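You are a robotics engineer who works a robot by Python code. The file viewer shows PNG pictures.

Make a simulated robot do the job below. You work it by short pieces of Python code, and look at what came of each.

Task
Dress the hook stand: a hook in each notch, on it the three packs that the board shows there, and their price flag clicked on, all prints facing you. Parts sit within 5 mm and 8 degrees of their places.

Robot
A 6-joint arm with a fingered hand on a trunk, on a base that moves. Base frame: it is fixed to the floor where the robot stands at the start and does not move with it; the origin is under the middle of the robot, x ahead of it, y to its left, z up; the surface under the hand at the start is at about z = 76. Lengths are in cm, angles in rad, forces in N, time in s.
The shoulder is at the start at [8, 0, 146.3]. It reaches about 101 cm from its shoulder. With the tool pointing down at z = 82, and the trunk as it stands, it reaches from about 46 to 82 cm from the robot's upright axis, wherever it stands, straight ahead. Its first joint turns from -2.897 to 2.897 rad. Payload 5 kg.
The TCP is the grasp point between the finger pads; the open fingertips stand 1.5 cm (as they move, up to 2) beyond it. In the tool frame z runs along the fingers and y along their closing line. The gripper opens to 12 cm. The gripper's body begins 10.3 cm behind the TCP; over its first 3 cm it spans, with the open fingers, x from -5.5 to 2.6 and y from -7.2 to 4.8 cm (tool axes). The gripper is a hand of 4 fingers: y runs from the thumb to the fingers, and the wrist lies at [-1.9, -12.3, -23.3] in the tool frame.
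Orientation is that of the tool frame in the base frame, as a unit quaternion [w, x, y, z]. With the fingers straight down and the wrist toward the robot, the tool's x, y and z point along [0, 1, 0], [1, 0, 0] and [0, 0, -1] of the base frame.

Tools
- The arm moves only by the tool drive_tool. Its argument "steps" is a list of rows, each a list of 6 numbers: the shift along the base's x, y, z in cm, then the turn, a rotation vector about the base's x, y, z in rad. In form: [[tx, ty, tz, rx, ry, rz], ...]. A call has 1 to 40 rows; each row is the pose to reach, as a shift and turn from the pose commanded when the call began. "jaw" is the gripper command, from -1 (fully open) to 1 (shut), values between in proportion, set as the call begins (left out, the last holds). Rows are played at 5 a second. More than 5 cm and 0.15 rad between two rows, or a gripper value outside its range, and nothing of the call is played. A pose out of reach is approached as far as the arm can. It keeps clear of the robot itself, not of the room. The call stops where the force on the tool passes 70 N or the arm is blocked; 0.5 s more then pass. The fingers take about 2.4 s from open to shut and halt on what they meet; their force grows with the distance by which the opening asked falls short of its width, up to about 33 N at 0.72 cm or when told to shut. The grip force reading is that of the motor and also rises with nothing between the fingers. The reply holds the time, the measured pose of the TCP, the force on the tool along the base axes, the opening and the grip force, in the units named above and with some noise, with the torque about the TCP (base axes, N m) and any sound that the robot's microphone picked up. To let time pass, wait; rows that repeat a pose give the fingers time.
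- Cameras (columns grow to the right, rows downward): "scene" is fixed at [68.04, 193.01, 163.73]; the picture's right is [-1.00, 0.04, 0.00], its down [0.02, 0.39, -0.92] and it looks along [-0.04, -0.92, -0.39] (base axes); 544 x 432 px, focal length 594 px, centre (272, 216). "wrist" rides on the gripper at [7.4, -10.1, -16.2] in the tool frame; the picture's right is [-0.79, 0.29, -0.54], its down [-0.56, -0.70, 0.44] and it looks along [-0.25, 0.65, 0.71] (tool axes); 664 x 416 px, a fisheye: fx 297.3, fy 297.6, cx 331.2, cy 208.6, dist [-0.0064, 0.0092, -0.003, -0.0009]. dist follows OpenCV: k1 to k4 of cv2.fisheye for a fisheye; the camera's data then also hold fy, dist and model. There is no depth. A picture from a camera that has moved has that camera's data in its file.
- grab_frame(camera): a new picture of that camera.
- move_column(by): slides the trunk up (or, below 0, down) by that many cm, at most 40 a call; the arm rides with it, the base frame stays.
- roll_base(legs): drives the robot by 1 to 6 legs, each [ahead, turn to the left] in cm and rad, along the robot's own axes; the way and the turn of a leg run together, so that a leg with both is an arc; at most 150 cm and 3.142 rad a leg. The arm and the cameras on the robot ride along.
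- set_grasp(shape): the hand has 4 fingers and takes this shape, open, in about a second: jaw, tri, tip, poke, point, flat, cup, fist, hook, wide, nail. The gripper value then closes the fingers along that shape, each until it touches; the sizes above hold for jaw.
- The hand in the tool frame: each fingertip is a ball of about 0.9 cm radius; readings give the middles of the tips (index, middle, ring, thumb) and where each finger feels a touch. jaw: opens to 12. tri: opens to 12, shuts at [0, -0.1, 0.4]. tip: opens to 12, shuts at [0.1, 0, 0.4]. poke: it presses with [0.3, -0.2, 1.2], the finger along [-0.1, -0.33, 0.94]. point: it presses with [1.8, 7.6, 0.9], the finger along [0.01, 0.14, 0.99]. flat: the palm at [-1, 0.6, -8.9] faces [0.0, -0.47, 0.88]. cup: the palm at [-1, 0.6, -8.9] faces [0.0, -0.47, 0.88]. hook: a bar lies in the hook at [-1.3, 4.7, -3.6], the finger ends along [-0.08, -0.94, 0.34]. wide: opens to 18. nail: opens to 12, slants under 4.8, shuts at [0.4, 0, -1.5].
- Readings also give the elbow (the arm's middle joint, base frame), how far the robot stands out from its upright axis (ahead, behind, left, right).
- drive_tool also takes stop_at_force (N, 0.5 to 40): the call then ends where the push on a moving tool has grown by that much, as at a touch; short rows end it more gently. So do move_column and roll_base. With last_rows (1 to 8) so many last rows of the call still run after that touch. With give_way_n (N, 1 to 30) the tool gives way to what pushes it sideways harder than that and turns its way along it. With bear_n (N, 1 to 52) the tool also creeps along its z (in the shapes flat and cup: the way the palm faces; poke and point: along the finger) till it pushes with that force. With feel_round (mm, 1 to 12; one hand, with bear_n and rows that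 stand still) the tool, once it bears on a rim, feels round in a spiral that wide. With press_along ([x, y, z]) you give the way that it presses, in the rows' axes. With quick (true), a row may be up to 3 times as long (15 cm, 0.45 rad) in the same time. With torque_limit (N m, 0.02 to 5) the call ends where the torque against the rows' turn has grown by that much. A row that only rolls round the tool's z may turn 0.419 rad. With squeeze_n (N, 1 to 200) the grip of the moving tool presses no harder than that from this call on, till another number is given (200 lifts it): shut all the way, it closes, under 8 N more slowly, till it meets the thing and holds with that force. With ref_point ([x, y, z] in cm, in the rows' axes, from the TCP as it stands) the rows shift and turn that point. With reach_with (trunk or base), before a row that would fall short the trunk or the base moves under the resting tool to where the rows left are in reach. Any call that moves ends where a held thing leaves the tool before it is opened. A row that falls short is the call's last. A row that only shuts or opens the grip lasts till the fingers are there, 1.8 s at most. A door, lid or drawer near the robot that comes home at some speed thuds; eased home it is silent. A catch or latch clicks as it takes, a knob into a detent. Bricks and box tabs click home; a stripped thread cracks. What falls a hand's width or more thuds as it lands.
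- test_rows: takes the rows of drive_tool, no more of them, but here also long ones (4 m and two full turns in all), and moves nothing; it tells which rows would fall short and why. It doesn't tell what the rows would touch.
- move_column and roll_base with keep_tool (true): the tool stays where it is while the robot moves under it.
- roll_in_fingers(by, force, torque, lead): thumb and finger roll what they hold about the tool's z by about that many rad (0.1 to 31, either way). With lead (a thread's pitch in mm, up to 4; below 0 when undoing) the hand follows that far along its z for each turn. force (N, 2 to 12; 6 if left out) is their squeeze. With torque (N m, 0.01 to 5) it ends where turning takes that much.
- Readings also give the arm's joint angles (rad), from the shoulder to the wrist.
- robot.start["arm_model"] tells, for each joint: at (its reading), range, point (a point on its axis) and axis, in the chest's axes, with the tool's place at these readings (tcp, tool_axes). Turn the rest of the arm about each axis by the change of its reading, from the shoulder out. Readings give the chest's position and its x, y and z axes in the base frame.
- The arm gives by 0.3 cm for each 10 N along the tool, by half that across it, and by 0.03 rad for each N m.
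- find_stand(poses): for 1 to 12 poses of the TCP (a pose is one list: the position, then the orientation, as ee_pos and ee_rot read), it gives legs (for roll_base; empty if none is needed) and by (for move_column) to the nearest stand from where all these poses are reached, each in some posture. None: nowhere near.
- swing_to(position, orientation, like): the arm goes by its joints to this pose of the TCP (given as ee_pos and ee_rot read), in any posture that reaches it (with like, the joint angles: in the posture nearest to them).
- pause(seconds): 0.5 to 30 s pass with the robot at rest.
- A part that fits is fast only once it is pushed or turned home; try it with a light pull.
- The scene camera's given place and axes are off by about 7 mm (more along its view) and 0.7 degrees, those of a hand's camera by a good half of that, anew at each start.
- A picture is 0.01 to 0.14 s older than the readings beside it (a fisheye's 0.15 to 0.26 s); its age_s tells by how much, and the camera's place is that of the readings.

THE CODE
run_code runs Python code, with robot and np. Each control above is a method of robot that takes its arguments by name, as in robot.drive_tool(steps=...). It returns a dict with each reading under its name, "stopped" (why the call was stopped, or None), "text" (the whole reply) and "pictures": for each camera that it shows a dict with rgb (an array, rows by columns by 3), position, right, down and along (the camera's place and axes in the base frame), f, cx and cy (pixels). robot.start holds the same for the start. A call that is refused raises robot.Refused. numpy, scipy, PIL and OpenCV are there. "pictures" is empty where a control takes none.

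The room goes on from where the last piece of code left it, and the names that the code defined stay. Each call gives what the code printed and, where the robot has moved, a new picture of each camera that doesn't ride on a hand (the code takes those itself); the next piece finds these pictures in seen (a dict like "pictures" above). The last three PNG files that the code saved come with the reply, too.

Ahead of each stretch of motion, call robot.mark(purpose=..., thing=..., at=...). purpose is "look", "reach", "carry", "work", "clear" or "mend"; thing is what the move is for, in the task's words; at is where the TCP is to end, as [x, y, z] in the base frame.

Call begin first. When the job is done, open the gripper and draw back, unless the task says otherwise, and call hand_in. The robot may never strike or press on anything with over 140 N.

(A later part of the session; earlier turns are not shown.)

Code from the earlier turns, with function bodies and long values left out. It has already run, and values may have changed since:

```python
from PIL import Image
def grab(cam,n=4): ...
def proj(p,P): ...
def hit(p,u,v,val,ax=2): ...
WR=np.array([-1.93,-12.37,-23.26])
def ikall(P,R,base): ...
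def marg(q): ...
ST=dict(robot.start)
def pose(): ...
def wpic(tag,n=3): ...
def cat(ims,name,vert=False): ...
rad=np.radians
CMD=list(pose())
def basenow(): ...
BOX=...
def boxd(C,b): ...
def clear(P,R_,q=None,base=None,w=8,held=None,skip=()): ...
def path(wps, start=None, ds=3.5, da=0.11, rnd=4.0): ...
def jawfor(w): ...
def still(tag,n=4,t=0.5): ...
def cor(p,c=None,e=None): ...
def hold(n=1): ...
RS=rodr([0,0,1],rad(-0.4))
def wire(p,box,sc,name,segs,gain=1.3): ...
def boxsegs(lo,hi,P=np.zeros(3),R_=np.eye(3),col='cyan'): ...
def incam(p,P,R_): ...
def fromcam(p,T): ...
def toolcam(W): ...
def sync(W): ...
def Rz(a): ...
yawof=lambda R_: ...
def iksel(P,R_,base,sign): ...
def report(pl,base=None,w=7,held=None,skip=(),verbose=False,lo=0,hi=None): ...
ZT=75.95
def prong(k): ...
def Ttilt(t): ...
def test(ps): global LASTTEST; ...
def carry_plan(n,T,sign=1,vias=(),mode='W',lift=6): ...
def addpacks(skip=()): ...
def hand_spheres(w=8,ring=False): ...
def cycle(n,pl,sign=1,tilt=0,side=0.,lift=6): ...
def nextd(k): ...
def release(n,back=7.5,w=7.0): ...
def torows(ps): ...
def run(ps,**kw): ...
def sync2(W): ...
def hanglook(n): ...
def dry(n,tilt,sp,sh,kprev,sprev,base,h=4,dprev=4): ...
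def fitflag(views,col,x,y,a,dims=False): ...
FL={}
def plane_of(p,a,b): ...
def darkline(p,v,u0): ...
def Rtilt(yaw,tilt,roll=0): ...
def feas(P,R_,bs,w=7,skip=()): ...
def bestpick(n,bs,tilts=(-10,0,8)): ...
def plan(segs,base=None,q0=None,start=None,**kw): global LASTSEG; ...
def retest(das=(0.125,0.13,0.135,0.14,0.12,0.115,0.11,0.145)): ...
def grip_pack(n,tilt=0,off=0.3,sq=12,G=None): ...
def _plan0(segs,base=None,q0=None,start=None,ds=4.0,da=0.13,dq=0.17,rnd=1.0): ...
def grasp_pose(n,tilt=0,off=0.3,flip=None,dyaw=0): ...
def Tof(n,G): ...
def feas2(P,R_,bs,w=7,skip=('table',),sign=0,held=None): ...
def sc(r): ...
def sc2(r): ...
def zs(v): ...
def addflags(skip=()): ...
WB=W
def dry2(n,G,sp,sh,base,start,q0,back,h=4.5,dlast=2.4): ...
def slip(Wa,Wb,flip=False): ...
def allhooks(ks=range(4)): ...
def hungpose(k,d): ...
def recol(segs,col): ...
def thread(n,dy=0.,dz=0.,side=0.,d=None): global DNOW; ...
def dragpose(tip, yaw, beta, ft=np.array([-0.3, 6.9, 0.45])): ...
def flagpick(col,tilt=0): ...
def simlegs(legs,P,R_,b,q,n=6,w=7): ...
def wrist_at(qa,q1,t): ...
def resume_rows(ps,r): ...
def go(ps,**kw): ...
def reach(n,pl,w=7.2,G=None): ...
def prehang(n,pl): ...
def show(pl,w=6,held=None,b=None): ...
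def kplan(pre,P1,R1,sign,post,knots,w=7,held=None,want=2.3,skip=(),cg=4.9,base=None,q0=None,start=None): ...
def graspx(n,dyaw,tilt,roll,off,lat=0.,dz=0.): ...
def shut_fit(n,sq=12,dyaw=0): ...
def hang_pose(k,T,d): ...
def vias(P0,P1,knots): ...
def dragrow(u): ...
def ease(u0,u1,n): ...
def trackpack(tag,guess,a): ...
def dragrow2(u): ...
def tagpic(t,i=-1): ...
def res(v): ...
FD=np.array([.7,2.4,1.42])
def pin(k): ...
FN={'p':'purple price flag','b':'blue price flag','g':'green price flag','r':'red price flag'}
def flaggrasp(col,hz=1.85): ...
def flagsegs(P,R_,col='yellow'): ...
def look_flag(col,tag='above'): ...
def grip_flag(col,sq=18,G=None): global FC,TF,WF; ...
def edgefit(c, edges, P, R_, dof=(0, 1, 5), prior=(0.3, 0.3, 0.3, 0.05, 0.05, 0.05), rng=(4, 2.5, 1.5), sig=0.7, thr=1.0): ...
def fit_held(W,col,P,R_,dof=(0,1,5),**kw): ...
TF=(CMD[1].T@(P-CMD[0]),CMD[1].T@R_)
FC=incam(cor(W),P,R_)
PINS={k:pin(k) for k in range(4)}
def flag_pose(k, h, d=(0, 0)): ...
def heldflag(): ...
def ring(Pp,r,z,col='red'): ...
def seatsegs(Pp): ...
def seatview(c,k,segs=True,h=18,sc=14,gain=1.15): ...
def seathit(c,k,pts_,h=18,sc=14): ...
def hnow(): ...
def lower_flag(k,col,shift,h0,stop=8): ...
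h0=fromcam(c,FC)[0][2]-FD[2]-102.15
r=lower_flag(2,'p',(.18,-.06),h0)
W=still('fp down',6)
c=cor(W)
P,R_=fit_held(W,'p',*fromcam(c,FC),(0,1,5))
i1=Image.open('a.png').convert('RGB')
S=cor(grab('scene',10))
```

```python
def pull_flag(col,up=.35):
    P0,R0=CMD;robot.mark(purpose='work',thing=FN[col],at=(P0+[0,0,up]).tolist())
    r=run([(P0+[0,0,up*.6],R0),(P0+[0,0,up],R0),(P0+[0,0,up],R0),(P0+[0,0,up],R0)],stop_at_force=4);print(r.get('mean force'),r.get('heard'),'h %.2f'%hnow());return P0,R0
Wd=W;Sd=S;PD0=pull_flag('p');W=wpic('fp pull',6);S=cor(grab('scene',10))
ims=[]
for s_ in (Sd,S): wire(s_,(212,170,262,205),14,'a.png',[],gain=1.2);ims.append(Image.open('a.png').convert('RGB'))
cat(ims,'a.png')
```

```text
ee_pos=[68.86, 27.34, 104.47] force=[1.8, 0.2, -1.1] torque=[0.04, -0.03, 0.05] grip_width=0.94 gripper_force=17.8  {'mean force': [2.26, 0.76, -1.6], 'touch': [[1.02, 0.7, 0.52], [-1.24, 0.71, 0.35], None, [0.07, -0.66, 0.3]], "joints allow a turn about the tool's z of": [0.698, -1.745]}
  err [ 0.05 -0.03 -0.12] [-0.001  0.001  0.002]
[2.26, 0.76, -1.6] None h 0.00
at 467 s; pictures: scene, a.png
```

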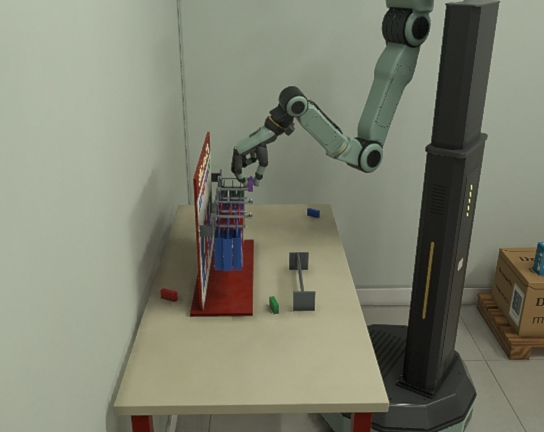

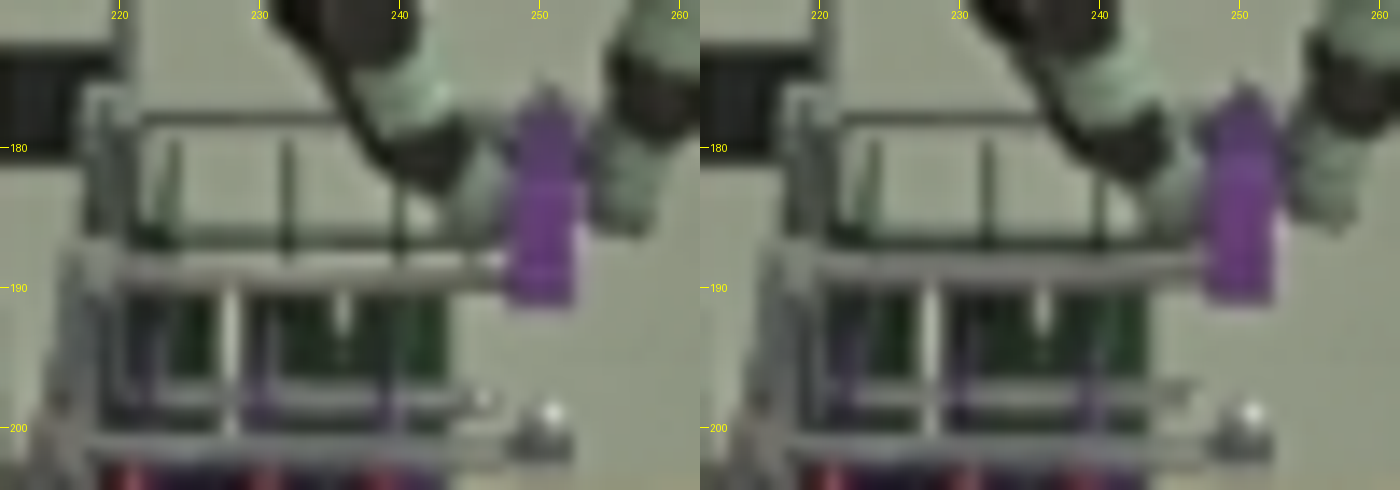

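```python
def release_flag(k,col,down=.2):
    P0,R0=CMD;robot.mark(purpose='clear',thing=FN[col],at=(P0+[0,0,3.5]).tolist())
    r=run([(P0-[0,0,down],R0)],jaw=jawfor(3.2));r=run(hold(1)) if r['grip_width']<2.2 else r
    BOX['flag%d'%k]=(PINS[k]+[-.7,-2.4,0],PINS[k]+[.7,2.4,2.85]);FL.pop(col);BOX.pop('f'+col,None);return CMD[0]+[0,0,3.8]
U=release_flag(2,'p');addflags(['b'])
G=flaggrasp('b');pre=G[0]+[0,0,4.2]
pl=kplan([('L',U,CMD[1])],pre,G[1],-1,[],[(.3,(65,14,105)),(.6,(58,0,96))],3.2,cg=4.6);show(pl,3.2);ok=report(pl,w=3.2,lo=2);test(pl[0])
```

```text
ee_pos=[68.8, 27.28, 104.3] force=[0.7, 0.2, 0.3] torque=[-0.01, 0.03, 0.01] grip_width=1.29 gripper_force=0.0  {"joints allow a turn about the tool's z of": [0.698, -1.745]}
  err [-0.01 -0.09 -0.09] [-0.001  0.001  0.002]
ee_pos=[68.79, 27.31, 104.3] force=[0.6, -0.5, -0.1] torque=[0.03, 0.03, -0.03] grip_width=3.19 gripper_force=0.2  {'mean force': [-0.28, -0.1, 0.11], "joints allow a turn about the tool's z of": [0.698, -1.745]}
  err [-0.02 -0.06 -0.09] [-0.001  0.001  0.002]
0 [ 68.8  27.4 106.4] [-1.16  0.28  2.09 -0.35 -1.8   0.41] 16.6 (0.9, 'flag2', 'tip')
1 [ 68.4  25.1 108.1] [-1.11  0.27  2.16 -0.3  -1.84  0.29] 17.1 (1.9, 'flag2', 'tip')
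2 [ 67.5  21.8 108.3] [-1.04  0.24  2.24 -0.23 -1.85  0.13] 17.0 (2.6, 'flag2', 'tip')
3 [ 66.4  18.2 107.8] [-0.95  0.19  2.29 -0.15 -1.85 -0.04] 16.6 (3.4, 'arm4', 'tip')
4 [ 65.   14.7 106.8] [-0.86  0.14  2.33 -0.08 -1.85 -0.2 ] 16.1 (2.2, 'arm4', 'tip')
5 [ 63.6  11.3 105.3] [-0.77  0.09  2.35 -0.01 -1.85 -0.36] 15.4 (3.1, 'arm4', 'fing')
6 [ 62.2   8.1 103.3] [-0.68  0.05  2.35  0.06 -1.86 -0.5 ] 14.5 (4.6, 'arm4', 'fing')
7 [ 60.6   5.2 101.1] [-0.59  0.01  2.33  0.12 -1.86 -0.63] 13.5 (6.4, 'arm4', 'fing')
8 [59.   2.4 98.8] [-0.49 -0.02  2.29  0.18 -1.86 -0.76] 12.5 (9.4, 'arm4', 'fing')
9 [57.3 -0.3 96.4] [-0.38 -0.05  2.25  0.25 -1.86 -0.9 ] 11.6 (12.5, 'arm4', 'fing')
10 [55.4 -2.9 94. ] [-0.26 -0.08  2.2   0.31 -1.86 -1.05] 10.7 (15.7, 'arm4', 'palm')
11 [53.5 -5.4 91.5] [-0.14 -0.1   2.14  0.39 -1.86 -1.2 ] 10.0 (13.5, 'table', 'tip')
12 [51.4 -7.7 89. ] [-0.   -0.11  2.06  0.46 -1.86 -1.36] 9.5 (11.1, 'table', 'tip')
13 [49.3 -9.9 86.4] [ 0.14 -0.11  1.97  0.53 -1.86 -1.51] 9.2 (8.7, 'table', 'tip')
14 [ 47.  -11.8  83.8] [ 0.29 -0.11  1.87  0.6  -1.86 -1.67] 9.3 (6.3, 'table', 'tip')
15 [ 45.9 -12.6  82.4] [ 0.37 -0.11  1.81  0.64 -1.86 -1.75] 9.4 (5.1, 'table', 'tip')
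16 rows len 56 rot 1.3; margin (0.15, 'j', 5, 'row', 15) clear (2.2, 'arm4', 'tip', 4) col 9.2 q [ 0.37 -0.11  1.81  0.64 -1.86 -1.75]
test: ok
at 469 s; pictures: scene
```

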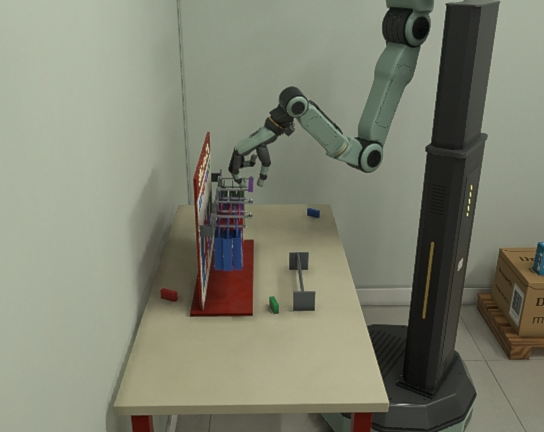

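```python
robot.mark(purpose='reach',thing=FN['b'],at=G[0].tolist());go(pl[0],jaw=jawfor(4.0));W=look_flag('b');print(FL['b'])
```

```text
ee_pos=[45.83, -12.84, 82.35] force=[-0.2, 0.0, 0.6] torque=[0.02, 0.01, -0.02] grip_width=3.91 gripper_force=0.1  {"joints allow a turn about the tool's z of": [0.524, -0.175]}
  err [-0.06 -0.21 -0.1 ] [ 0.001 -0.003  0.002]
fb above pos [45.83, -12.85, 82.37] F [0.3, 0.0, 0.2] T [-0.02, -0.02, -0.03] w 3.91
sync [ 0.04 -0.21  0.13] [0.    0.    0.002]
b [ 45.97 -12.5   77.37] 233.3 [0.7  2.4  1.42]
(np.float64(45.97108521456053), np.float64(-12.50472132060677), np.float64(233.31634001545623))
at 473 s; pictures: scene, a.png
```

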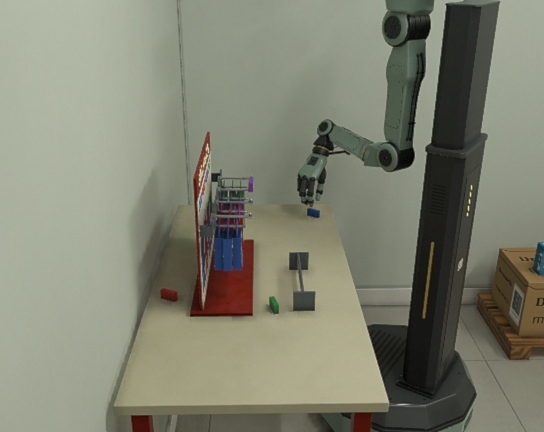

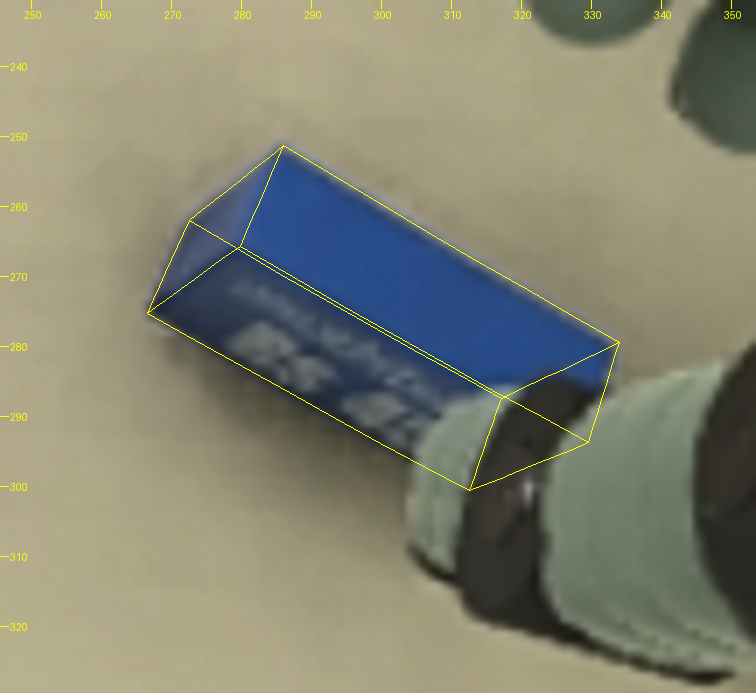

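```python
def grip_flag(col,sq=18,G=None,w=3.2):
    global TF,FC,WF
    G=G or flaggrasp(col);r=run(path([G],ds=1.4),jaw=jawfor(w),stop_at_force=3.5)
    if r['stopped']: return False
    r=run(hold(1),jaw=1,squeeze_n=sq)
    W=still('f'+col+' shut',6);sync(W);c=cor(W);x,y,a=FL[col];print(ST.get('touch'))
    P,R_=fit_held(W,col,np.array([x,y,ZT+FD[2]]),Rz(rad(a)),(0,1,5),rng=(5,3,2,1.5))
    TF=(CMD[1].T@(P-CMD[0]),CMD[1].T@R_);FC=incam(c,P,R_);WF=W;return True
if grip_flag('b'):
    k=0;F1=flag_pose(k,2.9);P0,R0=CMD
    pl=kplan([('L',P0+[0,0,3],R0)],F1[0]+[-1.5,-3.5,.7],F1[1],-1,[('L',*F1)],[(.35,(55,4,94)),(.7,(62,25,106))],1.4,heldflag(),cg=4.6);show(pl,1.4,heldflag());ok=report(pl,w=1.4,held=heldflag(),lo=2);test(pl[0])
```

```text
ee_pos=[45.84, -12.34, 78.21] force=[0.1, 0.6, 0.2] torque=[-0.01, 0.0, 0.0] grip_width=3.11 gripper_force=0.1  {"joints allow a turn about the tool's z of": [0.524, -0.524]}
  err [-0.18  0.1  -0.04] [-0.004  0.006 -0.003]
ee_pos=[45.85, -12.33, 78.17] force=[0.0, 0.9, 1.2] torque=[0.01, -0.03, -0.01] grip_width=0.94 gripper_force=18.2  {'mean force': [-0.06, 0.11, 0.32], 'touch': [[1.11, 0.65, 0.5], [-1.16, 0.65, 0.43], None, [-0.08, -0.77, 0.29]], "joints allow a turn about the tool's z of": [0.524, -0.524]}
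  err [-0.17  0.11 -0.08] [-0.004  0.006 -0.003]
fb shut pos [45.84, -12.33, 78.18] F [-0.7, 0.3, 2.2] T [0.03, 0.03, -0.01] w 0.94
sync [-0.13  0.08 -0.19] [-0.006  0.004 -0.003]
[[1.05, 0.43, 0.48], [-1.19, 0.56, 0.42], None, [0.03, -0.74, 0.21]]
  edgefit n 98 / 102 rms 0.33 dx [-0.18  -0.019 -0.013]
  flag [ 45.79 -12.52  77.37] in tool [-0.03 -0.18  0.7 ] [-0.4  0.   0.5]
0 [ 46.  -12.3  80. ] [ 0.35 -0.11  1.74  0.62 -1.81 -1.8 ] 9.4 (1.7, 'table', 'held')
1 [ 47.3 -10.4  82.7] [ 0.23 -0.13  1.86  0.57 -1.83 -1.67] 8.6 (4.5, 'table', 'held')
2 [48.9 -7.8 85.1] [ 0.08 -0.15  1.97  0.51 -1.83 -1.53] 7.9 (6.9, 'table', 'held')
3 [50.6 -5.1 87.4] [-0.07 -0.15  2.06  0.44 -1.83 -1.38] 7.6 (9.2, 'table', 'held')
4 [52.1 -2.2 89.7] [-0.22 -0.15  2.14  0.37 -1.83 -1.24] 7.7 (11.4, 'table', 'held')
5 [53.5  0.8 91.8] [-0.36 -0.14  2.2   0.31 -1.82 -1.09] 8.1 (13.5, 'table', 'held')
6 [54.9  3.8 94. ] [-0.49 -0.13  2.25  0.25 -1.82 -0.95] 8.8 (10.7, 'arm4', 'palm')
7 [56.1  6.9 96.2] [-0.61 -0.11  2.3   0.18 -1.82 -0.82] 9.6 (8.1, 'arm4', 'palm')
8 [57.2 10.  98.4] [-0.72 -0.08  2.34  0.13 -1.81 -0.69] 10.4 (6.1, 'arm4', 'fing')
9 [ 58.2  13.1 100.5] [-0.82 -0.05  2.37  0.07 -1.81 -0.56] 11.2 (4.7, 'arm4', 'fing')
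10 [ 59.2  16.4 102.6] [-0.91 -0.01  2.38  0.01 -1.81 -0.44] 12.1 (4.7, 'arm4', 'fing')
11 [ 60.2  19.8 104.3] [-1.    0.04  2.37 -0.05 -1.81 -0.31] 12.8 (4.7, 'arm4', 'fing')
12 [ 61.3  23.3 105.6] [-1.09  0.09  2.34 -0.11 -1.8  -0.17] 13.5 (3.8, 'flag2', 'fing')
13 [ 62.5  27.  106.4] [-1.17  0.15  2.28 -0.17 -1.8  -0.03] 13.9 (2.9, 'flag2', 'fing')
14 [ 63.7  30.7 106.9] [-1.24  0.22  2.2  -0.24 -1.8   0.11] 14.4 (2.1, 'flag2', 'tip')
15 [ 64.9  34.5 107.3] [-1.3   0.29  2.11 -0.3  -1.79  0.25] 15.1 (3.3, 'arm2', 'tip')
16 [ 66.1  38.2 107.6] [-1.36  0.36  2.   -0.37 -1.79  0.39] 16.0 (2.8, 'arm2', 'held')
17 [ 67.3  42.  107.7] [-1.41  0.44  1.86 -0.43 -1.78  0.53] 17.1 (2.9, 'arm2', 'held')
18 [ 68.6  45.7 107.5] [-1.46  0.52  1.72 -0.47 -1.76  0.63] 18.3 (2.1, 'arm1', 'held')
19 [ 69.4  47.5 107.2] [-1.47  0.56  1.64 -0.47 -1.73  0.66] 19.0 (1.8, 'arm1', 'held')
20 rows len 73 rot 1.4; margin (0.18, 'j', 5, 'row', 3) clear (1.8, 'arm1', 'held', 19) col 7.6 q [-1.47  0.56  1.64 -0.47 -1.73  0.66]
test: ok
at 477 s; pictures: scene, a.png
```

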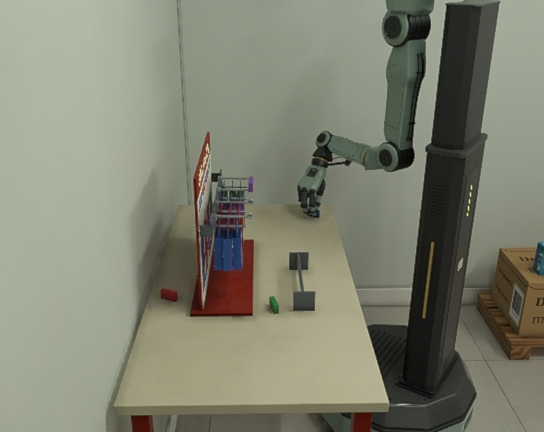

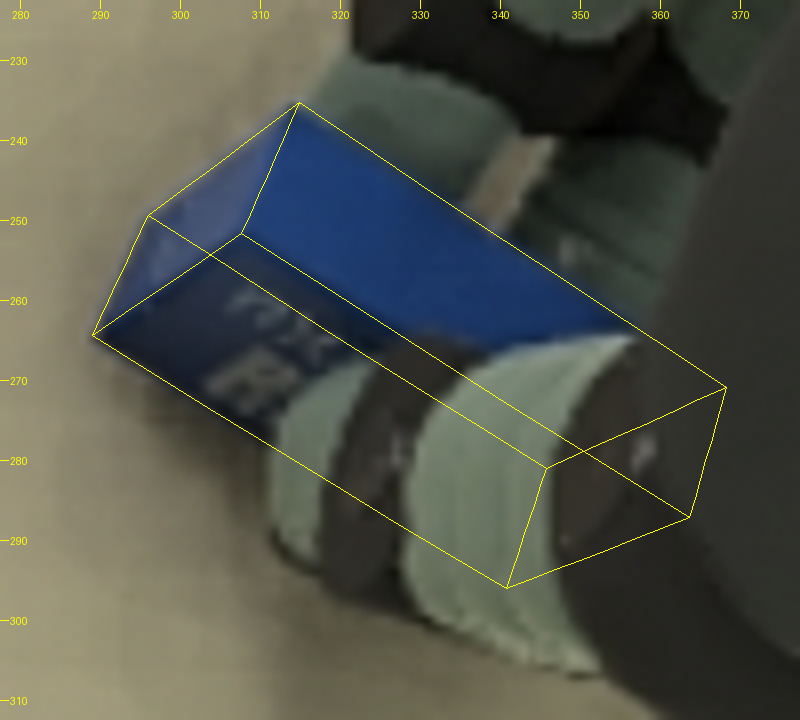

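```python
def refine_depth():
    global FC,TF
    Pt,Rt=toolcam(WF);dz=(WF['P'][2]-Pt[2])/2;c=cor(WF);P,R_=fromcam(c,FC);v=P-c['position'];P=P+v*dz/-v[2];FC=incam(c,P,R_);TF=(Rt.T@(P-Pt),Rt.T@R_);print('in tool',TF[0].round(2))
refine_depth()
def over_pin(k,col,pl):
    robot.mark(purpose='carry',thing=FN[col],at=flag_pose(k,0)[0].tolist());go(pl[0]);W=still('f'+col+' over',14);sync2(W);c=cor(W)
    P,R_=fit_held(W,col,*fromcam(c,FC),(0,1,5));print('as gripped',fromcam(c,FC)[0].round(2),'pin',PINS[k].round(2),'cam-ee',(toolcam(W)[0]-W['P']).round(2))
    i1=seatview(c,k,False,gain=1.4);i2=seatview(c,k,True,gain=1.4);S=cor(grab('scene',12));uv=proj(S,np.array([PINS[k]]))[0].astype(int)
    wire(S,(uv[0]-10,uv[1]-22,uv[0]+11,uv[1]+6),18,'a.png',[],gain=1.2);cat([i1,i2,Image.open('a.png').convert('RGB')],'a.png');return W
def seatsegs(Pp): return boxsegs([-.7,-.9,-.3],[.7,.9,0],Pp,RS)+ring(Pp,.32,0)+ring(Pp,.32,.65,'yellow')
W=over_pin(0,'b',pl)
```

```text
in tool [-0.05 -0.15  0.75]
ee_pos=[69.7, 47.57, 107.36] force=[-0.3, -1.1, 0.0] torque=[0.03, -0.03, 0.0] grip_width=1.01 gripper_force=17.8  {'touch': [[0.99, 0.45, 0.45], [-1.21, 0.65, 0.45], None, [0.02, -0.84, 0.24]], "joints allow a turn about the tool's z of": [0.698, -2.793]}
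  err [0.35 0.1  0.2 ] [-0.002 -0.005  0.005]
fb over pos [69.69, 47.53, 107.33] F [0.2, 0.3, 0.1] T [0.01, -0.02, -0.06] w 1.01
sync2 [0.25 0.03 0.02]
  edgefit n 87 / 102 rms 0.26 dx [ 0.011 -0.001  0.044]
  flag [ 69.5   47.45 106.29] in tool [-0.05 -0.14  0.75] [-0.4  0.  -2. ]
as gripped [ 69.49  47.45 106.29] pin [ 69.16  47.45 102.15] cam-ee [-0.05 -0.03 -0.29]
at 482 s; pictures: scene, a.png
```

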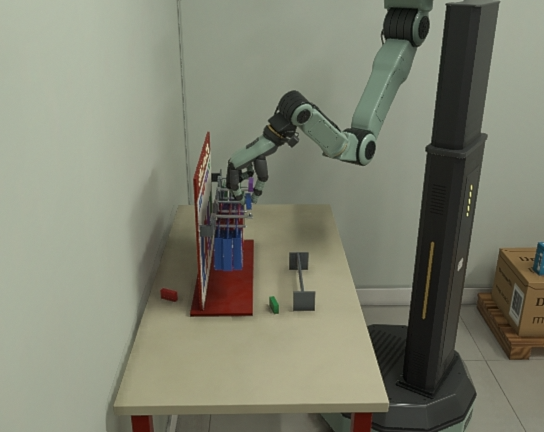

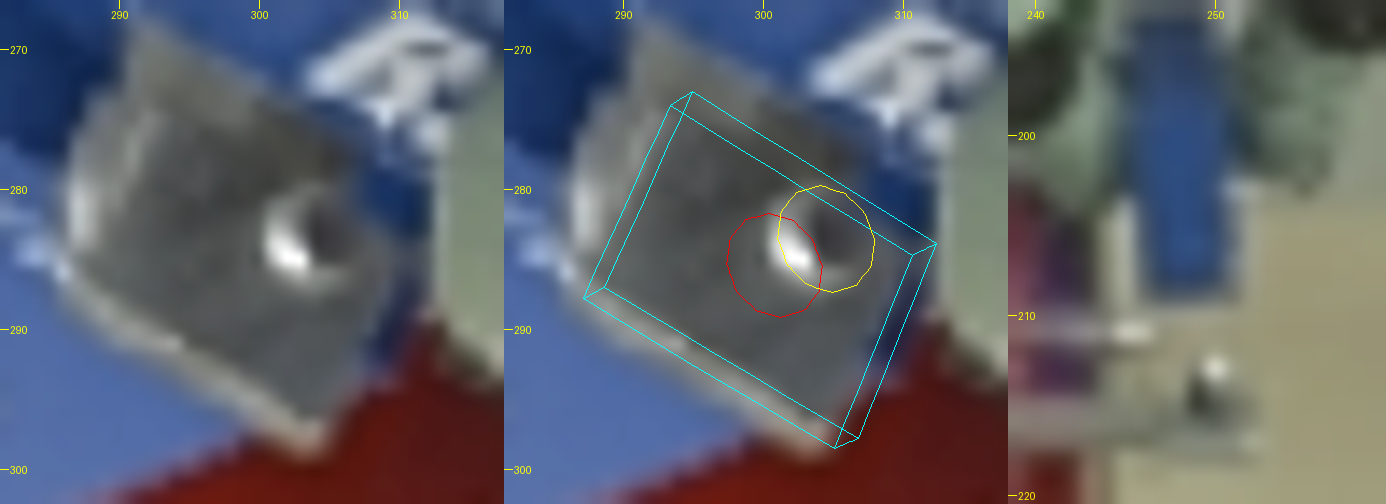

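```python
def offset(W,k,pts_,signs):
    c=cor(W);dz=(W['P'][2]-toolcam(W)[0][2])/2;uv=proj(c,np.array([PINS[k]]))[0].astype(int)
    X=np.array([hit(c,U/14+uv[0]-18.5,V/14+uv[1]-18.5,102.15-dz) for U,V in pts_])-(np.array(signs)*[.7,.9,0])@RS.T
    Pf=fromcam(c,FC)[0];print((X-Pf)[:,:2].round(2).tolist());o=(X.mean(0)-Pf)[:2];h0=Pf[2]+dz-FD[2]-102.15;print('shift',o.round(2),'h0 %.2f'%h0,'pin',X.mean(0).round(2));return o,h0
o,h0=offset(W,0,[(322,425),(80,273),(152,108),(392,255)],[(-1,-1,0),(-1,1,0),(1,1,0),(1,-1,0)])
```

```text
[[-0.28, 0.16], [-0.25, 0.11], [-0.47, 0.12], [-0.46, 0.16]]
shift [-0.36  0.14] h0 2.86 pin [ 69.12  47.59 102.  ]
at 482 s; pictures: none, as the robot has not moved
```

```python
def lower_flag(k,col,shift,h0,stop=8,dyaw=0.):
    P0,R0=CMD;s=np.array([shift[0],shift[1],0.]);R1=Rz(dyaw)@R0;s=s+R0@TF[0]-R1@TF[0]
    ps=[(P0+s+[0,0,h-h0],R1) for i,h in enumerate([h0-.6,1.6,1.25,1.0,.75,.5,.28,.08,-.1,-.25])]
    robot.mark(purpose='work',thing=FN[col],at=(P0+s-[0,0,h0]).tolist());r=run(ps,stop_at_force=stop);print('stopped',r['stopped'],'heard',r.get('heard'),'h %.2f'%hnow());return r
def down_look(k,col):
    W=still('f'+col+' down',6);print(ST['mean force'],'h %.2f'%hnow());c=cor(W);P,R_=fit_held(W,col,*fromcam(c,FC),(0,1,5));print('  yaw',round(yawof(R_),1));i1=Image.open('a.png').convert('RGB')
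    S=cor(grab('scene',10));uv=proj(S,np.array([PINS[k]]))[0].astype(int);wire(S,(uv[0]-18,uv[1]-22,uv[0]+14,uv[1]+12),20,'a.png',[],gain=1.2);cat([i1,Image.open('a.png').convert('RGB')],'a.png');return W
r=lower_flag(0,'b',(-.34,.14),h0,dyaw=-.035);W=down_look(0,'b')
```

```text
ee_pos=[69.17, 47.61, 104.4] force=[1.8, -3.5, 3.1] torque=[0.01, -0.07, 0.0] grip_width=1.0 gripper_force=18.1  {'touch': [[0.96, 0.49, 0.49], [-1.15, 0.63, 0.37], None, [-0.02, -0.9, 0.34]], "joints allow a turn about the tool's z of": [0.873, -2.793], 'heard': 'snap'}
  err [-0.09 -0.03  0.33] [-0.    -0.001 -0.001]
stopped None heard snap h 0.08
fb down pos [69.18, 47.61, 104.4] F [0.5, -2.8, 2.8] T [0.01, -0.04, -0.04] w 1.0
[0.86, -2.65, 3.7] h 0.08
  edgefit n 98 / 102 rms 0.39 dx [-0.043  0.     0.04 ]
  flag [ 69.1   47.59 103.54] in tool [-0.05 -0.19  0.75] [-0.4  0.  -1.8]
  yaw -179.9
at 485 s; pictures: scene, a.png
```

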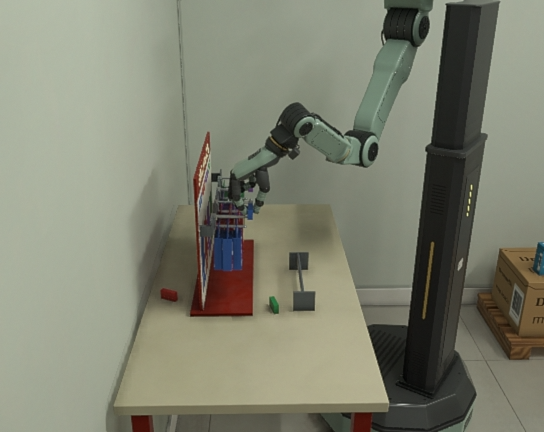

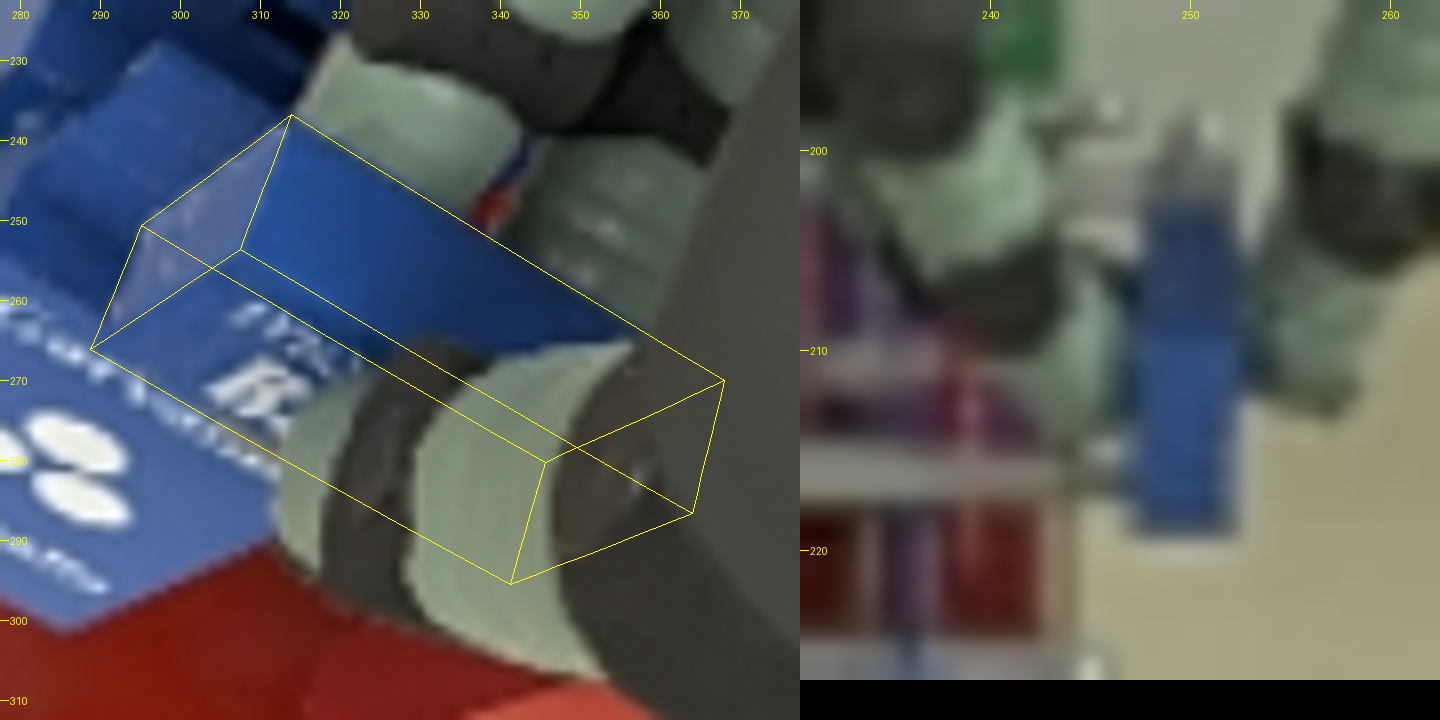

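```python
def pull_flag(col,up=.35):
    P0,R0=CMD;F=np.array(ST['mean force']);s=np.r_[np.clip(F[:2]*.03,-.12,.12),0];robot.mark(purpose='work',thing=FN[col],at=(P0+[0,0,up]).tolist())
    r=run([(P0+s+[0,0,up*e],R0) for e in (.6,1,1,1)]);print('pull',r.get('mean force'),r.get('heard'),'h %.2f'%hnow());return r['mean force'][2]
fz=pull_flag('b',.42)
if fz<-.7: U=release_flag(0,'b')
```

```text
ee_pos=[69.41, 47.69, 104.6] force=[1.3, -0.3, -1.6] torque=[-0.02, -0.02, 0.03] grip_width=0.99 gripper_force=17.4  {'mean force': [0.98, -0.57, -0.93], 'touch': [[1.0, 0.53, 0.52], [-1.21, 0.69, 0.41], None, [-0.03, -0.94, 0.32]], "joints allow a turn about the tool's z of": [0.873, -2.793]}
  err [0.12 0.13 0.11] [ 0.002 -0.001  0.002]
pull [0.98, -0.57, -0.93] None h 0.28
ee_pos=[69.29, 47.61, 104.46] force=[0.7, 0.8, -0.2] torque=[0.02, 0.04, 0.0] grip_width=1.18 gripper_force=0.0  {'touch': [[1.07, 0.48, 0.51], [-1.19, 0.56, 0.51], None, [-0.04, -0.81, 0.3]], "joints allow a turn about the tool's z of": [0.873, -2.793]}
  err [0.   0.05 0.17] [ 0.002 -0.001  0.002]
ee_pos=[69.25, 47.59, 104.44] force=[-0.3, -0.6, -1.1] torque=[-0.04, -0.03, 0.01] grip_width=3.17 gripper_force=0.0  {'mean force': [0.03, -0.02, -0.01], "joints allow a turn about the tool's z of": [0.873, -2.793]}
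  err [-0.04  0.03  0.15] [0.004 0.    0.002]
at 488 s; pictures: scene
```

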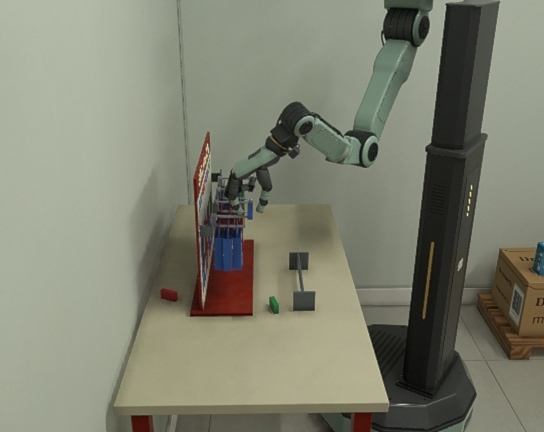

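```python
addflags(['r']);BOX['wall']=([99.4,-100,0],[120,200,250])
c=cor(WB);print('board left end',hit(c,255,247,76.9),hit(c,261,249,76.9))
def redgrasp(psi,al,be,hz=1.85):
    x,y,a=FL['r'];R_=Rtilt(a+180+psi-90,al,-be);return np.array([x,y,ZT+hz])+R_@[0,.05,-.42],R_
def TFof(col,G): x,y,a=FL[col];return G[1].T@(np.array([x,y,ZT+FD[2]])-G[0]),G[1].T@Rz(rad(a))
GR=[]
for psi in (-15,-8,0,8,15,22):
  for al in (5,10,15,20,25):
    for be in (-6,0,6,12):
        G=redgrasp(psi,al,be);W_=G[0]+G[1]@WR;u=np.linspace(0,1,8)[:,None];fore=W_+u*(np.array([27,72,105.])-W_)*.5
        c1=min(clear(G[0]+[0,0,h],G[1],w=3.2,skip=['table'])[0] for h in (0,4));c2=min((boxd(fore,BOX[n_])-4.5).min() for n_ in ('board','rail'))
        if min(c1[0],c2)>.5: GR.append((psi,al,be));print(psi,al,be,c1,round(c2,1),W_.round(1))
```

```text
board left end [82.795 53.841 76.9  ] [81.905 53.613 76.9  ]
at 488 s; pictures: none, as the robot has not moved
```

```python
BOX['board']=([81.7,10.1,75.55],[83.1,53.9,115]);out=[]
for psi in (-15,-8,0,8,15,22,30):
  for al in (0,5,10,15,20,25):
    for be in (-6,0,6,12,18,25):
        G=redgrasp(psi,al,be);W_=G[0]+G[1]@WR;u=np.linspace(0,1,8)[:,None];fore=W_+u*(np.array([27,72,105.])-W_)*.5
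        cl=clear(*G,w=3.0,skip=['table']);c2=min((boxd(fore,BOX[n_])-4.5).min() for n_ in ('board','rail'))
        out.append((min(cl[0][0],c2),psi,al,be,cl[:2],round(c2,1),W_.round(1)))
for o in sorted(out,key=lambda o:-o[0])[:12]:print(o)
print()
for o in sorted([o for o in out if o[3]<=12],key=lambda o:-o[0])[:10]:print(o)
```

```text
(0.5, 30, 10, 18, [(0.5, 'board', 'palm'), (1.8, 'wall', 'cam')], np.float64(5.4), array([84.7, 63.7, 95.9]))
(0.4, 30, 5, 25, [(0.4, 'wall', 'cam'), (1.5, 'board', 'palm')], np.float64(8.2), array([86.5, 66.1, 93.8]))
(0.4, 30, 10, 12, [(0.4, 'board', 'cuff'), (1.7, 'wall', 'cam')], np.float64(3.5), array([84.9, 61.7, 97.7]))
(0.4, 30, 10, 25, [(0.4, 'board', 'palm'), (2.0, 'wall', 'cam')], np.float64(7.4), array([84.5, 65.8, 93.4]))
(0.3, 15, 20, 25, [(0.3, 'board', 'palm'), (0.6, 'wall', 'cam')], np.float64(9.1), array([86. , 67.2, 92.2]))
(0.3, 22, 15, 18, [(0.3, 'board', 'palm'), (1.2, 'wall', 'cam')], np.float64(6.3), array([85.3, 64.5, 95.3]))
(0.3, 22, 15, 25, [(0.3, 'board', 'palm'), (1.1, 'wall', 'cam')], np.float64(8.3), array([85.4, 66.5, 92.9]))
(0.2, 22, 15, 12, [(0.2, 'board', 'palm'), (1.3, 'wall', 'cam')], np.float64(4.4), array([85.2, 62.6, 97.1]))
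(0.2, 30, 5, 18, [(0.2, 'wall', 'cam'), (1.6, 'board', 'palm')], np.float64(6.2), array([86.7, 64. , 96.3]))
(0.1, 15, 15, 0, [(0.1, 'wall', 'cam'), (0.5, 'board', 'cuff')], np.float64(1.6), array([ 86.6,  59. , 100.2]))
(0.1, 15, 20, 18, [(0.1, 'board', 'palm'), (0.9, 'wall', 'cam')], np.float64(7.2), array([85.7, 65.3, 94.5]))
(0.1, 30, 5, 12, [(0.1, 'wall', 'cam'), (1.7, 'board', 'palm')], np.float64(4.3), array([86.9, 62. , 98.1]))

(0.4, 30, 10, 12, [(0.4, 'board', 'cuff'), (1.7, 'wall', 'cam')], np.float64(3.5), array([84.9, 61.7, 97.7]))
(0.2, 22, 15, 12, [(0.2, 'board', 'palm'), (1.3, 'wall', 'cam')], np.float64(4.4), array([85.2, 62.6, 97.1]))
(0.1, 15, 15, 0, [(0.1, 'wall', 'cam'), (0.5, 'board', 'cuff')], np.float64(1.6), array([ 86.6,  59. , 100.2]))
(0.1, 30, 5, 12, [(0.1, 'wall', 'cam'), (1.7, 'board', 'palm')], np.float64(4.3), array([86.9, 62. , 98.1]))
(-0.0, 8, 20, 6, [(-0.0, 'board', 'palm'), (-0.0, 'wall', 'cam')], np.float64(4.6), array([87.1, 62.3, 98. ]))
(-0.1, 15, 20, 12, [(-0.1, 'board', 'palm'), (1.2, 'wall', 'cam')], np.float64(5.4), array([85.4, 63.5, 96.4]))
(-0.1, 22, 15, 6, [(-0.1, 'board', 'cuff'), (1.3, 'wall', 'cam')], np.float64(2.4), array([85.1, 60.5, 98.8]))
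(-0.1, 30, 5, 6, [(-0.1, 'wall', 'cam'), (1.3, 'board', 'cuff')], np.float64(2.3), array([87.1, 59.8, 99.8]))
(-0.2, 15, 15, 6, [(-0.2, 'wall', 'cam'), (0.7, 'board', 'palm')], np.float64(3.6), array([87. , 61.3, 98.8]))
(-0.2, 22, 10, 0, [(-0.2, 'wall', 'cam'), (0.9, 'board', 'cuff')], np.float64(0.7), array([ 87. ,  58.1, 100.8]))
at 488 s; pictures: none, as the robot has not moved
```

```python
BOX['wall']=([99.6,-100,0],[120,200,250]);out=[];out2=[]
def forecl(G,sh=(27,66,108.)):
    W_=G[0]+G[1]@WR;u=np.linspace(0,1,8)[:,None];fore=W_+u*(np.array(sh)-W_)*.5;return min((boxd(fore,BOX[n_])-4.5).min() for n_ in ('board','rail'))
for psi in (25,30,35,40,45):
  for al in (-20,-15,-10,-5,0,5,10):
    for be in (6,12,18,25):
        G=redgrasp(psi,al,be);cl=clear(*G,w=3.4,skip=['table']);c2=forecl(G);out.append((min(cl[0][0],c2),psi,al,be,cl[:2],round(c2,1),(G[0]+G[1]@WR).round(1)))
for psi in (75,82,90,98,105):
  for al in (-58,-52,-46,-40,-34):
    for be in (-8,0,8):
        G=redgrasp(psi,al,be,1.6);cl=clear(*G,w=6.0,skip=['table']);c2=forecl(G);out2.append((min(cl[0][0],c2),psi,al,be,cl[:2],round(c2,1),(G[0]+G[1]@WR).round(1),clear(*G,w=6,skip=[n_ for n_ in BOX if n_!='table'])))
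for o in sorted(out,key=lambda o:-o[0])[:12]:print(o)
print()
for o in sorted(out2,key=lambda o:-o[0])[:12]:print(o)
```

```text
(1.9, 45, -5, 25, [(1.9, 'board', 'palm'), (2.3, 'wall', 'cam')], np.float64(7.1), array([85.2, 65.5, 94.1]))
(1.8, 45, -5, 18, [(1.8, 'wall', 'cam'), (2.1, 'board', 'cuff')], np.float64(5.2), array([85.9, 63.5, 96.6]))
(1.7, 40, 0, 18, [(1.7, 'board', 'palm'), (1.8, 'wall', 'cam')], np.float64(5.2), array([85.5, 63.4, 96.5]))
(1.4, 40, 0, 25, [(1.4, 'board', 'palm'), (2.2, 'wall', 'cam')], np.float64(7.1), array([84.9, 65.5, 94.1]))
(1.4, 45, -5, 12, [(1.4, 'wall', 'cam'), (1.7, 'board', 'cuff')], np.float64(3.4), array([86.6, 61.5, 98.5]))
(1.2, 40, 0, 12, [(1.2, 'board', 'cuff'), (1.4, 'wall', 'cam')], np.float64(3.3), array([86.1, 61.4, 98.4]))
(1.1, 35, 5, 18, [(1.1, 'board', 'palm'), (1.9, 'wall', 'cam')], np.float64(5.3), array([85.1, 63.5, 96.3]))
(1.0, 40, 0, 6, [(1.0, 'wall', 'cam'), (1.1, 'board', 'cuff')], np.float64(1.3), array([ 86.6,  59.2, 100.1]))
(0.9, 35, 5, 25, [(0.9, 'board', 'palm'), (2.2, 'wall', 'cam')], np.float64(7.2), array([84.7, 65.5, 93.8]))
(0.9, 45, -10, 25, [(0.9, 'wall', 'cam'), (3.0, 'board', 'palm')], np.float64(7.7), array([87.1, 66.2, 94. ]))
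(0.8, 45, -5, 6, [(0.8, 'wall', 'cam'), (1.8, 'board', 'cuff')], np.float64(1.5), array([ 87.4,  59.4, 100.1]))
(0.7, 35, 5, 12, [(0.7, 'board', 'cuff'), (1.6, 'wall', 'cam')], np.float64(3.4), array([85.4, 61.5, 98.1]))

(0.2, 105, -46, 8, [(0.2, 'wall', 'fing'), (1.3, 'board', 'cuff')], np.float64(5.1), array([80.6, 63.5, 93.5]), [(0.2, 'table', 'tip')])
(0.1, 105, -52, 8, [(0.1, 'wall', 'fing'), (1.4, 'plate', 'tip')], np.float64(6.8), array([81.1, 65.2, 91.8]), [(0.2, 'table', 'tip')])
(-0.0, 98, -40, 8, [(-0.0, 'wall', 'fing'), (1.2, 'board', 'cuff')], np.float64(4.6), array([82.1, 63. , 95. ]), [(0.3, 'table', 'tip')])
(0.0, 105, -58, 8, [(0.0, 'wall', 'fing'), (1.4, 'plate', 'tip')], np.float64(8.3), array([81.6, 66.7, 89.9]), [(0.2, 'table', 'tip')])
(-0.1, 90, -34, 8, [(-0.1, 'wall', 'fing'), (1.3, 'board', 'cuff')], np.float64(4.0), array([83.6, 62.4, 96.3]), [(0.3, 'table', 'tip')])
(-0.2, 98, -46, 8, [(-0.2, 'wall', 'fing'), (1.5, 'plate', 'tip')], np.float64(6.4), array([82.8, 64.8, 93.5]), [(0.2, 'table', 'tip')])
(-0.2, 105, -46, 0, [(-0.2, 'wall', 'fing'), (1.7, 'plate', 'tip')], np.float64(4.7), array([82.9, 63.1, 95.4]), [(0.1, 'table', 'tip')])
(-0.2, 105, -40, 0, [(-0.2, 'wall', 'fing'), (0.5, 'board', 'cuff')], np.float64(2.8), array([82.6, 61.2, 96.9]), [(0.1, 'table', 'tip')])
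(-0.3, 75, -34, 8, [(-0.3, 'wall', 'fing'), (2.2, 'plate', 'tip')], np.float64(5.9), array([88.2, 64.1, 96.3]), [(0.3, 'table', 'tip')])
(-0.3, 82, -34, 8, [(-0.3, 'wall', 'fing'), (2.0, 'plate', 'tip')], np.float64(5.3), array([86. , 63.5, 96.3]), [(0.3, 'table', 'tip')])
(-0.3, 90, -40, 8, [(-0.3, 'wall', 'fing'), (1.7, 'plate', 'tip')], np.float64(6.0), array([84.6, 64.2, 95. ]), [(0.3, 'table', 'tip')])
(-0.3, 98, -52, 8, [(-0.3, 'wall', 'fing'), (1.5, 'plate', 'tip')], np.float64(8.0), array([83.6, 66.4, 91.8]), [(0.2, 'table', 'tip')])
at 488 s; pictures: none, as the robot has not moved
```

```python
x,y,a=FL['r']
def rakepose(phi,al,be,gap=1.0,hz=1.4,lat=0.):
    R_=Rtilt(phi-90,al,-be);u=np.array([np.cos(rad(phi)),np.sin(rad(phi)),0]);v=np.array([u[1],-u[0],0]);psi=rad(phi-(a+180))
    back=(1.6+1.1*abs(np.sin(psi)))/np.cos(psi)+gap*.5
    return np.array([x,y,ZT+hz])-back*u+lat*v-R_@[0,6.9,.45],R_
def placepose(G,k,h):
    R_=Rz(-np.arctan2(-G[1][1,1],-G[1][0,1]))@G[1];return PINS[k]+[0,0,h+1.5]-R_@[0,0,.42],R_
out=[]
for phi in (96,100,104,108):
  for al in (0,4,8):
    for be in (-6,-3,0):
        G=rakepose(phi,al,be);cl=clear(*G,w=12,skip=['table']);c2=forecl(G,(20,66,110));out.append((min(cl[0][0],c2),phi,al,be,cl[:2],round(c2,1),(G[0]+G[1]@WR).round(1)))
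for o in sorted(out,key=lambda o:-o[0])[:14]:print(o)
res=[]
for al,be,phi in ((0,0,104),(4,-3,100),(4,0,100),(0,-4,102)):
  G=rakepose(phi,al,be);E=[placepose(G,1,h) for h in (0,3.3)];print(al,be,clear(*E[0],w=3.2,skip=['arm2'])[:3]);res=[]
  for hd in (0.,.4,.8,1.2,1.57):
    for cx in range(6,27,2):
      for cy in range(44,74,2):
        if np.hypot(cx-42,cy-86)<37: continue
        m=9
        for e in E:
            qs=ikall(*e,(cx,cy,hd,155.5));m=min(m,max([min(marg(q),(q[3]-.3)*.5) for q in qs]+[-9]))
        zp=[z for z in range(110,140,3) if any(min(marg(q)-.1,q[3]-.45)>0 for q in ikall(*G,(cx,cy,hd,z)))]
        if zp: res.append((round(m,3),cx,cy,hd,max(zp)))
  print(sorted(res,reverse=True)[:6])
```

```text
(1.2, 100, 4, 0, [(1.2, 'board', 'cuff'), (1.2, 'wall', 'cam')], np.float64(2.7), array([ 86.1,  60.8, 100.9]))
(1.0, 104, 0, 0, [(1.0, 'wall', 'cam'), (1.5, 'board', 'cuff')], np.float64(2.5), array([ 86.7,  60.5, 101.1]))
(0.9, 96, 8, 0, [(0.9, 'board', 'palm'), (1.4, 'wall', 'cam')], np.float64(3.2), array([ 85.5,  61.2, 100.6]))
(0.9, 100, 4, -3, [(0.9, 'board', 'cuff'), (1.0, 'wall', 'cam')], np.float64(1.6), array([ 86.3,  59.5, 101.8]))
(0.8, 104, 0, -3, [(0.8, 'wall', 'cam'), (1.3, 'board', 'cuff')], np.float64(1.3), array([ 87. ,  59.2, 102. ]))
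(0.6, 96, 8, -3, [(0.6, 'board', 'cuff'), (1.3, 'wall', 'cam')], np.float64(2.0), array([ 85.7,  59.9, 101.5]))
(0.6, 108, 0, -3, [(0.6, 'board', 'cuff'), (1.4, 'rail', 'wrist')], np.float64(0.7), array([ 86.2,  58.6, 102. ]))
(0.6, 108, 0, 0, [(0.6, 'board', 'cuff'), (2.1, 'wall', 'cam')], np.float64(1.9), array([ 85.8,  59.8, 101.1]))
(np.float64(0.38210076880427835), 100, 4, -6, [(0.7, 'board', 'wrist'), (0.9, 'wall', 'cam')], np.float64(0.4), array([ 86.6,  58.2, 102.8]))
(0.3, 96, 8, -6, [(0.3, 'board', 'cuff'), (1.2, 'wall', 'cam')], np.float64(0.8), array([ 85.8,  58.7, 102.4]))
(0.2, 104, 4, 0, [(0.2, 'board', 'cuff'), (2.2, 'rail', 'wrist')], np.float64(2.0), array([ 85.1,  60.1, 100.9]))
(np.float64(0.1248606428299297), 104, 0, -6, [(0.6, 'wall', 'cam'), (1.1, 'board', 'wrist')], np.float64(0.1), array([ 87.3,  57.9, 102.9]))
(0.1, 96, 4, 0, [(0.1, 'wall', 'cam'), (1.8, 'board', 'palm')], np.float64(3.3), array([ 87.2,  61.3, 100.9]))
(0.1, 100, 8, 0, [(0.1, 'board', 'cuff'), (2.2, 'rail', 'cuff')], np.float64(2.2), array([ 84.5,  60.5, 100.6]))
0 0 [(2.2, 'tabs2', 'tip'), (3.4, 'prong2', 'tip'), (4.2, 'flag0', 'ring')]
[(np.float64(-0.142), 10, 56, 0.8, 122), (np.float64(-0.144), 8, 58, 0.4, 122), (np.float64(-0.154), 12, 52, 1.2, 119), (np.float64(-0.155), 12, 60, 0.8, 128), (np.float64(-0.16), 10, 62, 0.4, 128), (np.float64(-0.161), 8, 62, 0.0, 122)]
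4 -3 [(2.3, 'tabs2', 'tip'), (3.5, 'prong2', 'tip'), (3.7, 'flag0', 'ring')]
[(np.float64(-0.063), 8, 68, 0.0, 125), (np.float64(-0.07), 12, 58, 1.2, 122), (np.float64(-0.097), 12, 64, 0.8, 128), (np.float64(-0.101), 10, 60, 0.8, 122), (np.float64(-0.101), 6, 62, 0.0, 119), (np.float64(-0.103), 14, 54, 1.57, 119)]
4 0 [(2.2, 'tabs2', 'tip'), (3.4, 'prong2', 'tip'), (3.7, 'flag0', 'ring')]
[(np.float64(-0.113), 12, 62, 0.8, 128), (np.float64(-0.119), 10, 64, 0.4, 128), (np.float64(-0.123), 8, 64, 0.0, 125), (np.float64(-0.125), 16, 56, 1.57, 125), (np.float64(-0.138), 14, 58, 1.2, 128), (np.float64(-0.151), 8, 50, 0.8, 116)]
0 -4 [(2.4, 'tabs2', 'tip'), (3.5, 'prong2', 'tip'), (4.2, 'flag0', 'ring')]
[(np.float64(-0.087), 8, 56, 0.8, 110), (np.float64(-0.098), 12, 64, 0.8, 125), (np.float64(-0.104), 10, 60, 0.8, 119), (np.float64(-0.105), 10, 66, 0.4, 125), (np.float64(-0.107), 6, 62, 0.0, 113), (np.float64(-0.108), 8, 62, 0.4, 119)]
at 488 s; pictures: none, as the robot has not moved
```

```python
addflags(['g']);G=flaggrasp('g');pre=G[0]+[-.5,0,4.0];b=basenow();print(clear(*G,iksel(*G,b,-1),b,3.6)[:4],iksel(*G,b,-1).round(2))
pl=kplan([('L',U-[0,0,.6],CMD[1])],pre,G[1],-1,[],[(.25,(62.5,50,106)),(.5,(60,52,99)),(.75,(60.5,52,90.5))],3.6,cg=4.6,want=2.0);show(pl,3.6);ok=report(pl,w=3.6,lo=2);test(pl[0])
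```

```text
[(0.9, 'table', 'tip'), (1.2, 'rack', 'thumb'), (2.0, 'plate', 'tip'), (2.4, 'packs1', 'palm')] [-1.56  0.39  0.    1.04 -0.48 -0.97  0.87]
0 [ 69.3  47.6 106.1] [-1.48  0.55  1.62 -0.49 -1.71  0.7 ] 18.5 (1.1, 'flag0', 'tip')
1 [ 67.9  48.1 107.8] [-1.5   0.5   1.73 -0.49 -1.69  0.7 ] 17.1 (1.6, 'flag0', 'tip')
2 [ 65.5  48.9 108.1] [-1.54  0.43  1.83 -0.49 -1.64  0.7 ] 14.8 (1.9, 'flag0', 'tip')
3 [ 62.9  49.8 106.8] [-1.58  0.36  1.89 -0.48 -1.57  0.72] 12.7 (2.2, 'flag0', 'tip')
4 [ 60.8  50.7 104.2] [-1.61  0.31  1.87 -0.48 -1.51  0.73] 11.3 (3.2, 'flag0', 'fing')
5 [ 59.6  51.5 100.9] [-1.64  0.29  1.81 -0.48 -1.47  0.74] 10.7 (3.3, 'flag0', 'fing')
6 [59.3 52.1 97.4] [-1.64  0.29  1.72 -0.47 -1.42  0.75] 10.6 (3.6, 'flag0', 'fing')
7 [60.1 52.6 93.9] [-1.63  0.31  1.6  -0.47 -1.36  0.76] 11.0 (3.2, 'arm1', 'ring')
8 [61.6 52.9 90.6] [-1.61  0.35  1.45 -0.46 -1.3   0.77] 12.0 (2.0, 'arm1', 'palm')
9 [62.9 52.8 87.4] [-1.59  0.38  1.33 -0.46 -1.22  0.78] 12.9 (2.7, 'packs1', 'fing')
10 [63.2 52.4 83.9] [-1.57  0.38  1.23 -0.45 -1.13  0.8 ] 13.2 (2.2, 'packs1', 'fing')
11 [62.6 51.9 82.2] [-1.57  0.36  1.21 -0.45 -1.09  0.81] 12.8 (1.4, 'rack', 'tip')
12 rows len 34 rot 0.6; margin (0.3, 'j', 5, 'row', 0) clear (1.4, 'rack', 'tip', 11) col 10.6 q [-1.57  0.36  1.21 -0.45 -1.09  0.81]
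test: ok
at 488 s; pictures: scene
```

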